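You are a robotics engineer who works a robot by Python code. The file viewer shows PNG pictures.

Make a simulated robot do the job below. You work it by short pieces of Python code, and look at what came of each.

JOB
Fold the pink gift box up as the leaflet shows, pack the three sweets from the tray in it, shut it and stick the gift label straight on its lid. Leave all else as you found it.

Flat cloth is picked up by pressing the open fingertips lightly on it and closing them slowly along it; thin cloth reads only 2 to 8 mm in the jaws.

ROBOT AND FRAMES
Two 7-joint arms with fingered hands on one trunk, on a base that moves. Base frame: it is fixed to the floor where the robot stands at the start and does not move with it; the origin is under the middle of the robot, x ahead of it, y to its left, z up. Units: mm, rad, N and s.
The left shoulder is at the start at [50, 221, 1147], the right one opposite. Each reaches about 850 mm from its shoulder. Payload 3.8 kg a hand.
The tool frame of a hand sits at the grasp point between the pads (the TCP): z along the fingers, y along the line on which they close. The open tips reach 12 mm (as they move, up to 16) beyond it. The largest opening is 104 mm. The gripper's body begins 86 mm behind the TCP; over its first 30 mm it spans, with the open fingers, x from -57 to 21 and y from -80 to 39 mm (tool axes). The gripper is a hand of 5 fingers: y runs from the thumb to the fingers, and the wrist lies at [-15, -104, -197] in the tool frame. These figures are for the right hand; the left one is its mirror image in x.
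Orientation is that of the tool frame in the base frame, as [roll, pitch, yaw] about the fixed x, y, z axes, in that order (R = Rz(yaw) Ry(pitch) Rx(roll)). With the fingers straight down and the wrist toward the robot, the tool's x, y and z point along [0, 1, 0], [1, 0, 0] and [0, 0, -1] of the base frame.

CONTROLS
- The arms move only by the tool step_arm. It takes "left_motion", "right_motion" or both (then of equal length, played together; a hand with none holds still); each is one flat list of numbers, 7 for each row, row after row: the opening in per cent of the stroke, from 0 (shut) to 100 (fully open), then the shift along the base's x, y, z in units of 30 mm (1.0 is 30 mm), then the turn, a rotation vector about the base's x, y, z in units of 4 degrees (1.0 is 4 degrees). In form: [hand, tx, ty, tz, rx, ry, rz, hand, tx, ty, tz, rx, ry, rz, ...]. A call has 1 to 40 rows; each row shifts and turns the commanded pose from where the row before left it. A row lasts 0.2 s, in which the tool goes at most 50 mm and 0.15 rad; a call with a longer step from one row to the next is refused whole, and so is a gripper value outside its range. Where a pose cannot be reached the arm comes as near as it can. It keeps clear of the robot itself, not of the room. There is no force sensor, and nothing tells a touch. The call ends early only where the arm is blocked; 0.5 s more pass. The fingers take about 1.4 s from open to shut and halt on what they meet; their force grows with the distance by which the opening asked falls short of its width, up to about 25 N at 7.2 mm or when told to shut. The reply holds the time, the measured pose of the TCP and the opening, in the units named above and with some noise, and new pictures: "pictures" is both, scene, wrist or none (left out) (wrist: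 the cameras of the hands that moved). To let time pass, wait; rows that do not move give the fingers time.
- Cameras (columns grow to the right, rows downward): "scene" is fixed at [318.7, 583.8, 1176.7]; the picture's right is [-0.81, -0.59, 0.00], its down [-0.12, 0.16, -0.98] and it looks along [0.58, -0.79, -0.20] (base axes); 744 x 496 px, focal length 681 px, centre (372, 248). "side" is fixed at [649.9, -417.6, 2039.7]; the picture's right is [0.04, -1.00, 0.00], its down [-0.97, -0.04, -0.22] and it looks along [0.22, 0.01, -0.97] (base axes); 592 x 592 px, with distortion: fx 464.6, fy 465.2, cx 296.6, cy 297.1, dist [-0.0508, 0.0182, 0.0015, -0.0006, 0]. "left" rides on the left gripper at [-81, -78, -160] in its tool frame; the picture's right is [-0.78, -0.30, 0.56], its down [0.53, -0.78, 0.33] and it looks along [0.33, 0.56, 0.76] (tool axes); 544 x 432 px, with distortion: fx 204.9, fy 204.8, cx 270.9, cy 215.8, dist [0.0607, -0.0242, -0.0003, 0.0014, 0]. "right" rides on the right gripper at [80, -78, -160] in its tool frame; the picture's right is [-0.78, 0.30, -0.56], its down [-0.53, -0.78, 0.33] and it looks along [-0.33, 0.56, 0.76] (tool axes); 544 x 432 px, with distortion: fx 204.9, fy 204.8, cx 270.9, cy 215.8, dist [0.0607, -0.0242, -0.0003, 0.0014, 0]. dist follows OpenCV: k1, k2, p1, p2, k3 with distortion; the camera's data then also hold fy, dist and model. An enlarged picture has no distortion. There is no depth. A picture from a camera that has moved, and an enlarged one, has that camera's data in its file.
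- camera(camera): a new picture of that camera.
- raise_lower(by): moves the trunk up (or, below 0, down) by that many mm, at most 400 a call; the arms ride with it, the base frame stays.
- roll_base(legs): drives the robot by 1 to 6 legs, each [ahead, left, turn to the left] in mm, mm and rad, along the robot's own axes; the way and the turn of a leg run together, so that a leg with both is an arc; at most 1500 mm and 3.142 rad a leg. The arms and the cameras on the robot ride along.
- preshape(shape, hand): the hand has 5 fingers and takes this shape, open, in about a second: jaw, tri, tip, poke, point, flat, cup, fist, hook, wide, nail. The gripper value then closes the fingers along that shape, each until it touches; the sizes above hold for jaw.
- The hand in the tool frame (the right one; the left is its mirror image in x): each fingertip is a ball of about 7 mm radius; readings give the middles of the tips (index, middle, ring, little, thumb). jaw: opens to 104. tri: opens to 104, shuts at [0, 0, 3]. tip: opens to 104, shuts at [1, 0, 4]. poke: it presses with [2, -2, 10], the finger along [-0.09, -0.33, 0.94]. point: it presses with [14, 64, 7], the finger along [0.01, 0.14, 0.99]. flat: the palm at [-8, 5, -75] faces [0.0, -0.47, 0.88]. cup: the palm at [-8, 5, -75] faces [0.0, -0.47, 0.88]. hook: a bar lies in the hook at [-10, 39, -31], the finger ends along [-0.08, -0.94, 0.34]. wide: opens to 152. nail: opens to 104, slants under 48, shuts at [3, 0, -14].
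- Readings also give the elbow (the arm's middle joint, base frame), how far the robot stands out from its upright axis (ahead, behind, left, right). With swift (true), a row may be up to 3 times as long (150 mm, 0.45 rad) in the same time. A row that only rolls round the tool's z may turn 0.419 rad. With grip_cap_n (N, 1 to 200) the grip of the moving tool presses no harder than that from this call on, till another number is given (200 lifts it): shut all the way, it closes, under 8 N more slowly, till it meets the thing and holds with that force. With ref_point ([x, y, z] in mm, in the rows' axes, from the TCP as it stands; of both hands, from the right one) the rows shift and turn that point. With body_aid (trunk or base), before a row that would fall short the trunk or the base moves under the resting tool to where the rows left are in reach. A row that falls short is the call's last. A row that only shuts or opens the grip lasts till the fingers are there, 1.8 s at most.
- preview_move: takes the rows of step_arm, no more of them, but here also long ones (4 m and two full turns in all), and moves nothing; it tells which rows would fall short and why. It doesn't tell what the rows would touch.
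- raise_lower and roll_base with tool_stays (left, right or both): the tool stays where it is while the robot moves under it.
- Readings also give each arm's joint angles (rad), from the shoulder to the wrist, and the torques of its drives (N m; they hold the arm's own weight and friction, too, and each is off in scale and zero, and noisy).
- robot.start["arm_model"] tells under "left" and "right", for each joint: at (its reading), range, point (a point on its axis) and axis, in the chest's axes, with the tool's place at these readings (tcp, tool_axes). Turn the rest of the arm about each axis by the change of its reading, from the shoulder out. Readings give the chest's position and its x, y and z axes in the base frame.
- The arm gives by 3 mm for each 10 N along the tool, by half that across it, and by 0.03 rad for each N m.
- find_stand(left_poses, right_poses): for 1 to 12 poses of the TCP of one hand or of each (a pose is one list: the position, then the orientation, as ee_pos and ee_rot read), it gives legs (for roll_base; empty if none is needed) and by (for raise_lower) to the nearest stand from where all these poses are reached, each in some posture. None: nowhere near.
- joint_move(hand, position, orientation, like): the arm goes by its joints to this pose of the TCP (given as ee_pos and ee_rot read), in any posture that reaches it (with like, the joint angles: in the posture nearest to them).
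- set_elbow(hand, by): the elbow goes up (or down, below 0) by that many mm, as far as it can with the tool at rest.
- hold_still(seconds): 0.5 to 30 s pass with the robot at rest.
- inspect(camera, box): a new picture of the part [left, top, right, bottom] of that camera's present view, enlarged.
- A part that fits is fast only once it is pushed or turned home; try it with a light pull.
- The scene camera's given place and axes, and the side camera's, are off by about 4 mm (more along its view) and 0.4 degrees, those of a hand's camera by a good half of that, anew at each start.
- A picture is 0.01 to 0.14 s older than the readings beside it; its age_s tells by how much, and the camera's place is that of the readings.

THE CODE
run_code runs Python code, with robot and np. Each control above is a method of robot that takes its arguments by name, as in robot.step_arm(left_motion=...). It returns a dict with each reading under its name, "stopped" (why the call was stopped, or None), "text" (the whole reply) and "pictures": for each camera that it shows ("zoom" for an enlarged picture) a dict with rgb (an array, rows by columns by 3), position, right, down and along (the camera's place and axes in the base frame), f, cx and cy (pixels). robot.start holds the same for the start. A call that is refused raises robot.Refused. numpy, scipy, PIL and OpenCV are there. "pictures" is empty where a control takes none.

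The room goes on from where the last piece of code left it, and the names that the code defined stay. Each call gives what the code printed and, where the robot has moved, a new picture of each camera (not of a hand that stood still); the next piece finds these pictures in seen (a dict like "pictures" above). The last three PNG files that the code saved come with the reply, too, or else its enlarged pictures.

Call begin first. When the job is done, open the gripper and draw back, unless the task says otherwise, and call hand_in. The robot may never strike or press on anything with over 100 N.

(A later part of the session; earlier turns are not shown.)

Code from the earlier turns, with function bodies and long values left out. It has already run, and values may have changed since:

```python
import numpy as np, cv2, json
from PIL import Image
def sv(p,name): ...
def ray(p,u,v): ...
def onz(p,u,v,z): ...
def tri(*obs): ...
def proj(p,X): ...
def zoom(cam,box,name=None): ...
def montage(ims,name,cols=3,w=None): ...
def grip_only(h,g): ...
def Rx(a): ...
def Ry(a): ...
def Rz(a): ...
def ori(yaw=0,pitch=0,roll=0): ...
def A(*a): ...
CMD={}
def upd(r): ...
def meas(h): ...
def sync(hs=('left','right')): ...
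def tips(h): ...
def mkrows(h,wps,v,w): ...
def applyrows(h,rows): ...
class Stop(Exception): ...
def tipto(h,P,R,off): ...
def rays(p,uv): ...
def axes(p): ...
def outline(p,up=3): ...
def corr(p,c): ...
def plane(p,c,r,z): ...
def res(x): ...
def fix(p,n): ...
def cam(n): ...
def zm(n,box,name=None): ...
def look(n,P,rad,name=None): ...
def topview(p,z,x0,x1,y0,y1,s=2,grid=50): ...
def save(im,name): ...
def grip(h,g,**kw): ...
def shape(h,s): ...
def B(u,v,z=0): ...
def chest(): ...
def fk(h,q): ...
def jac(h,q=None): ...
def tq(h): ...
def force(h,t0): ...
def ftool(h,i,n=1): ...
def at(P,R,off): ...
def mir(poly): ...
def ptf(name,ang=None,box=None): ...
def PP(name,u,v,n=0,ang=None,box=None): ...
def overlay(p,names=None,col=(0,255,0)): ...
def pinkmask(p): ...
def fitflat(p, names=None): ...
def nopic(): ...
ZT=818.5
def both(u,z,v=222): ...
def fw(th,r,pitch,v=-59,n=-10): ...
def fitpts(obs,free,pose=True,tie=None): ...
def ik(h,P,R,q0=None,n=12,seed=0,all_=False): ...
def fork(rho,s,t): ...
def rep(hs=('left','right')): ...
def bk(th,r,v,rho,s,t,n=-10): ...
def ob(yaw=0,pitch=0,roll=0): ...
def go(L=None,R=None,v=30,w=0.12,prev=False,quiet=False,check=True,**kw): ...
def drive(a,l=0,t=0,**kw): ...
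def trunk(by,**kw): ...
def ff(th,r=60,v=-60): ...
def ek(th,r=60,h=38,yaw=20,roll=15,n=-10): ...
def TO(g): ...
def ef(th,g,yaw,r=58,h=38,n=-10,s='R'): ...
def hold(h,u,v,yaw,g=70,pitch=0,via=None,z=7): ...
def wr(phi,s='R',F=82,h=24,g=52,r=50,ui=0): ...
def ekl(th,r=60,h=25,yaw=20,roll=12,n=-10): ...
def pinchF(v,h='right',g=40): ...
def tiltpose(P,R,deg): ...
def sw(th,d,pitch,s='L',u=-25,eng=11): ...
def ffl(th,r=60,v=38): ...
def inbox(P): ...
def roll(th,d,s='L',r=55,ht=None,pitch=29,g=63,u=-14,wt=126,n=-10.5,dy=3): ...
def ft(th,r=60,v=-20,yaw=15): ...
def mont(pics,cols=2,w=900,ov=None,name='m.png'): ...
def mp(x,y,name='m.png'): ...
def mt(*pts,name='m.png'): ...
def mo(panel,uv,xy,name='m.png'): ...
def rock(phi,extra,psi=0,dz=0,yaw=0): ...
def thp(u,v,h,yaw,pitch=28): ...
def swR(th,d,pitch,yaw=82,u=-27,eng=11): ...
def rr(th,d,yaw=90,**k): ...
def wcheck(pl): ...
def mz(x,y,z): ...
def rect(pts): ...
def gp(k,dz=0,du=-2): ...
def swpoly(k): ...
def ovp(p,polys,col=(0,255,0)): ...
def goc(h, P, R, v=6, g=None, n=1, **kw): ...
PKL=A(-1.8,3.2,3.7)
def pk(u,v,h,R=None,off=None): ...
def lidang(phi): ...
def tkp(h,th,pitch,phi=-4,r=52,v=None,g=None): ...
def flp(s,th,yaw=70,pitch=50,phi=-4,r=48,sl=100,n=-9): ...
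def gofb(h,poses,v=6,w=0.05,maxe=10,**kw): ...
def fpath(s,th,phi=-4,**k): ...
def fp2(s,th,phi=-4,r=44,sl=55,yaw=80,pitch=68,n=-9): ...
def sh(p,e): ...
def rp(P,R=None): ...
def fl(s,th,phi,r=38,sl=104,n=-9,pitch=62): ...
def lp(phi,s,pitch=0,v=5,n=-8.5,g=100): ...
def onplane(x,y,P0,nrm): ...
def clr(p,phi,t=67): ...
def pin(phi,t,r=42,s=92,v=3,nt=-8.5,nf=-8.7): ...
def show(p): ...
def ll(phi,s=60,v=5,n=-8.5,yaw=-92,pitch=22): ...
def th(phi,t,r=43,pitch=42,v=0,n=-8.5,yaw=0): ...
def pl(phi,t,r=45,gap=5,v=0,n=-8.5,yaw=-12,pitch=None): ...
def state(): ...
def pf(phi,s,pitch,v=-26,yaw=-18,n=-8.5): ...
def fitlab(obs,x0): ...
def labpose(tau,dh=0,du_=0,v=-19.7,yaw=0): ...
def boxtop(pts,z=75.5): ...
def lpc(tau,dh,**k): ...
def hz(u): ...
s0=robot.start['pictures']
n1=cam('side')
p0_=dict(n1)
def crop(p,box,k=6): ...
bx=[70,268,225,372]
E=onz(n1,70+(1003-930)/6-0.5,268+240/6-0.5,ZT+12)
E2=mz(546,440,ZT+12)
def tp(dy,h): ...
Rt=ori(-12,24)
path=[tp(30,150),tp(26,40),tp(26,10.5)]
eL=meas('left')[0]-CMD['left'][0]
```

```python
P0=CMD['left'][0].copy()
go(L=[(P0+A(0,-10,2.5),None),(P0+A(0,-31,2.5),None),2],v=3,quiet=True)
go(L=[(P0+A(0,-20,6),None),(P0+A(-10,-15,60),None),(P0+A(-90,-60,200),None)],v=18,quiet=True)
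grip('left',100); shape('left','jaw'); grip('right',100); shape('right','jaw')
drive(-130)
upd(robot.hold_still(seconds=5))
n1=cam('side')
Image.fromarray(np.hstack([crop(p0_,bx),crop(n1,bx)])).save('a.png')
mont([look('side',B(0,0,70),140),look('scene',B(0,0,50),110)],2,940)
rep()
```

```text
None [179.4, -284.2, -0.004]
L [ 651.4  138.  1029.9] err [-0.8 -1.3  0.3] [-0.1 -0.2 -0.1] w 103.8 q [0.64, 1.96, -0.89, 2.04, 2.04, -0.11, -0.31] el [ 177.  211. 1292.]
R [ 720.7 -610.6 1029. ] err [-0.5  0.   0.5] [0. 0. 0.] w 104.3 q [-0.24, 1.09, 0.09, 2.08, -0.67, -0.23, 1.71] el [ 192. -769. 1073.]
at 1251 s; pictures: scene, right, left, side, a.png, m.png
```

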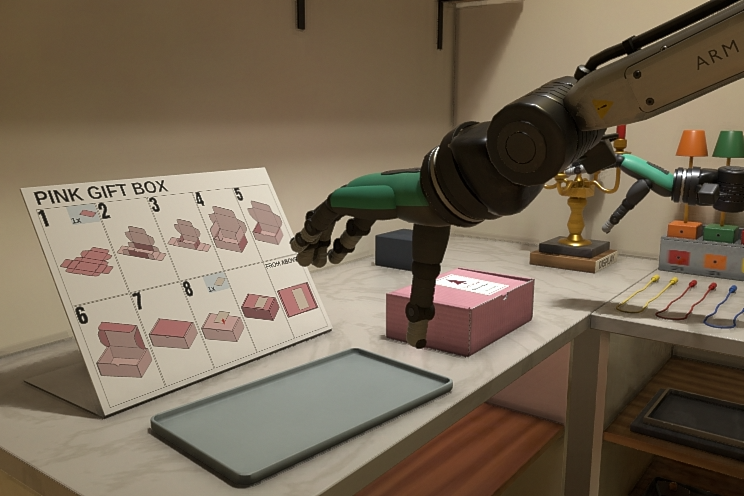

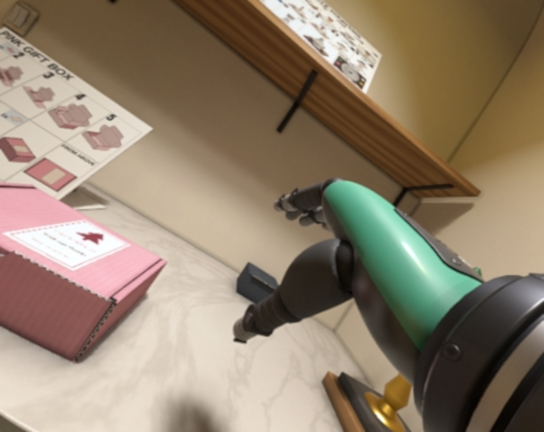

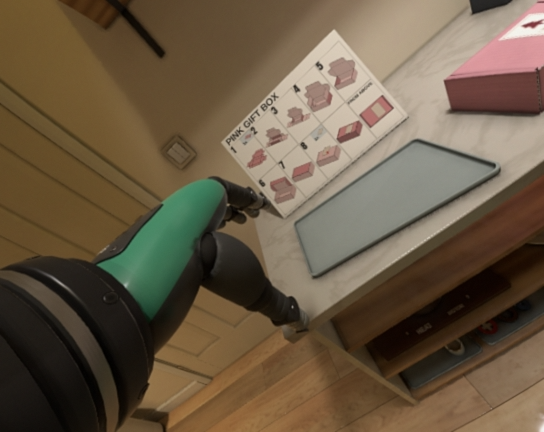

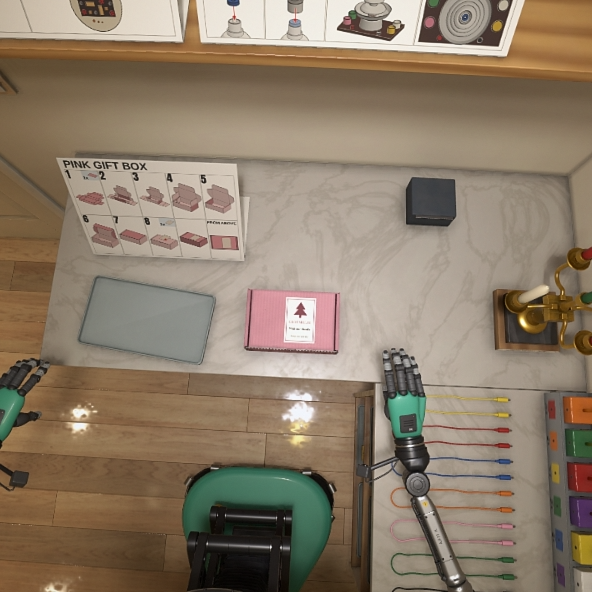

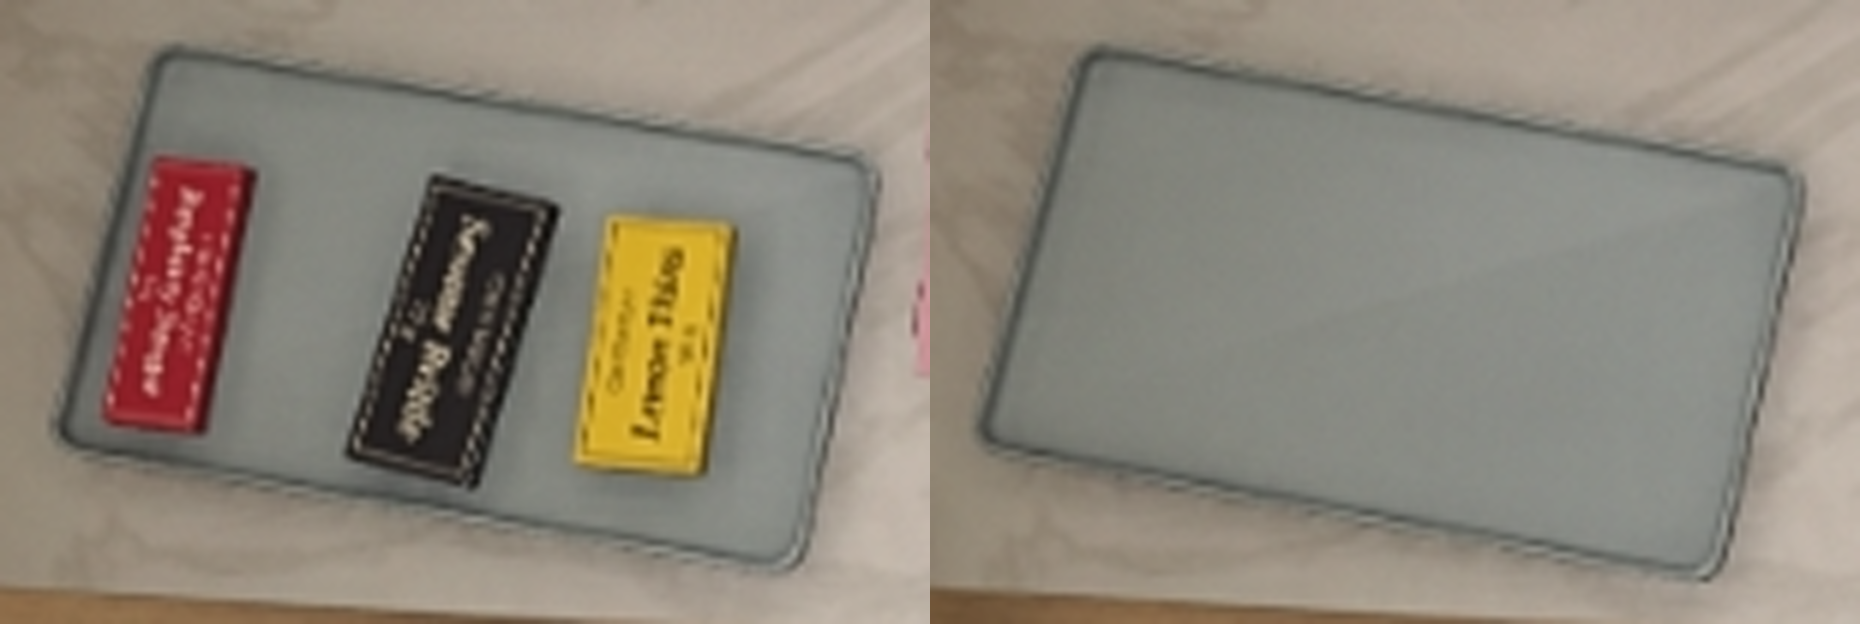

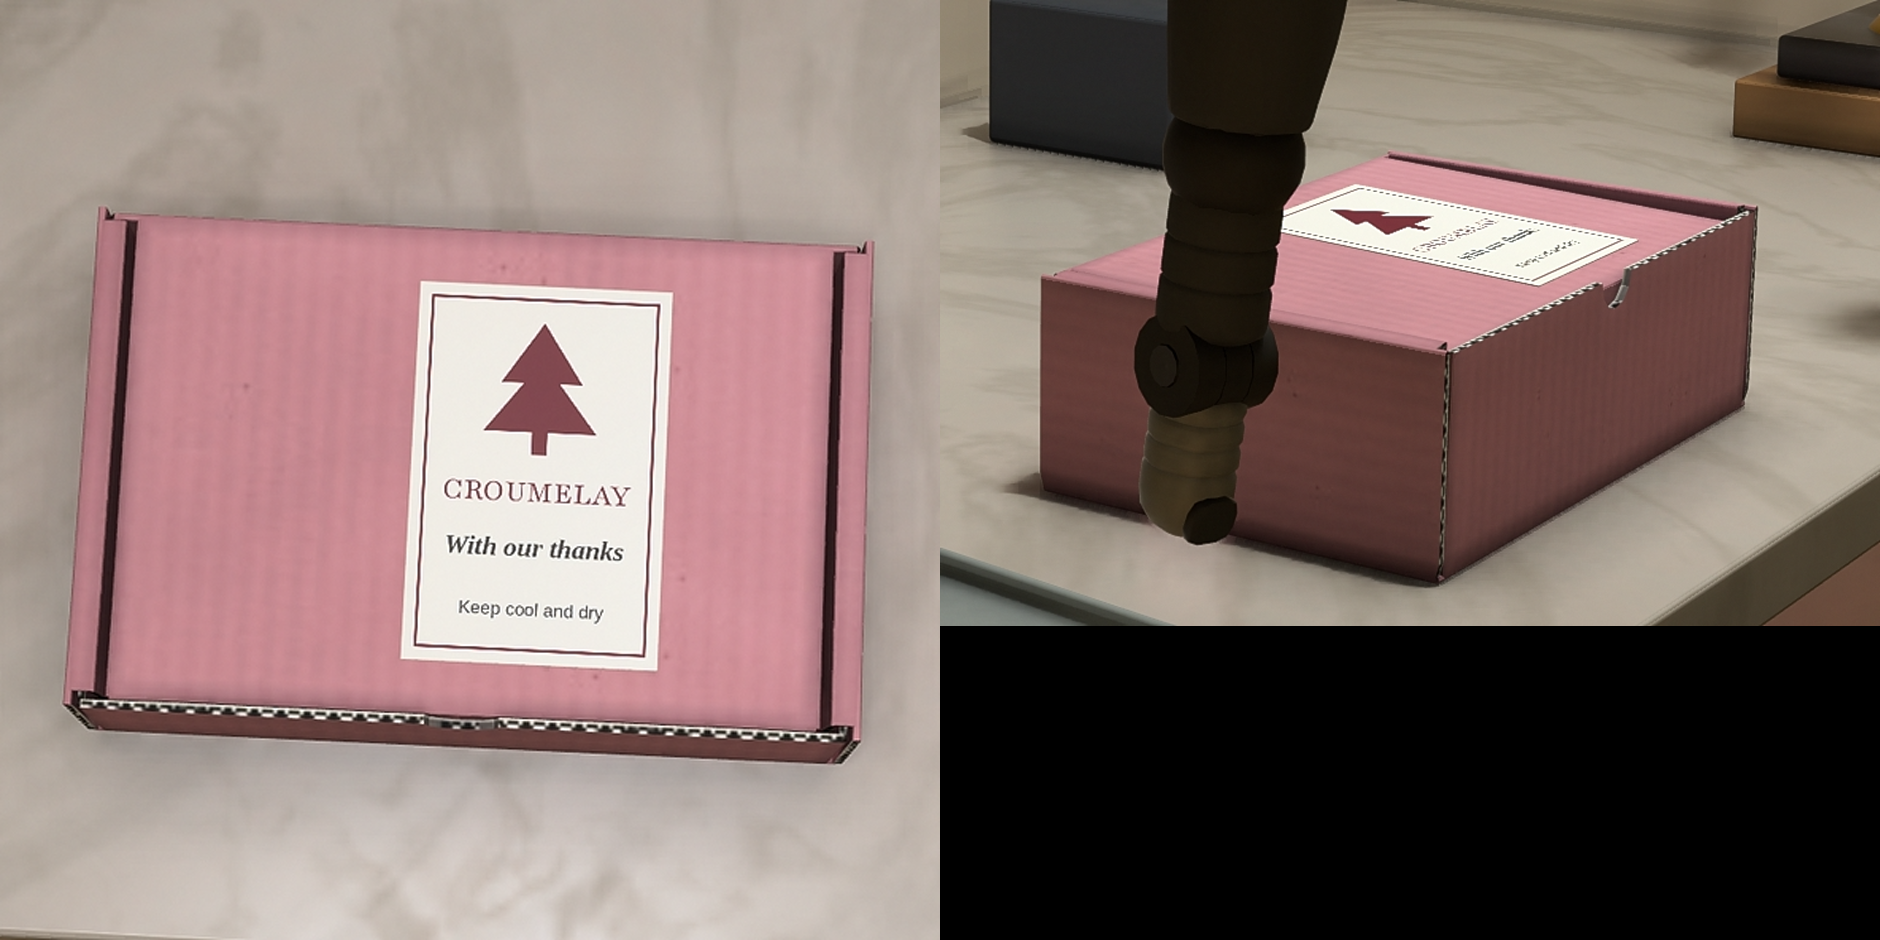

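Request:
hand_in()

```text
Handed in.
```

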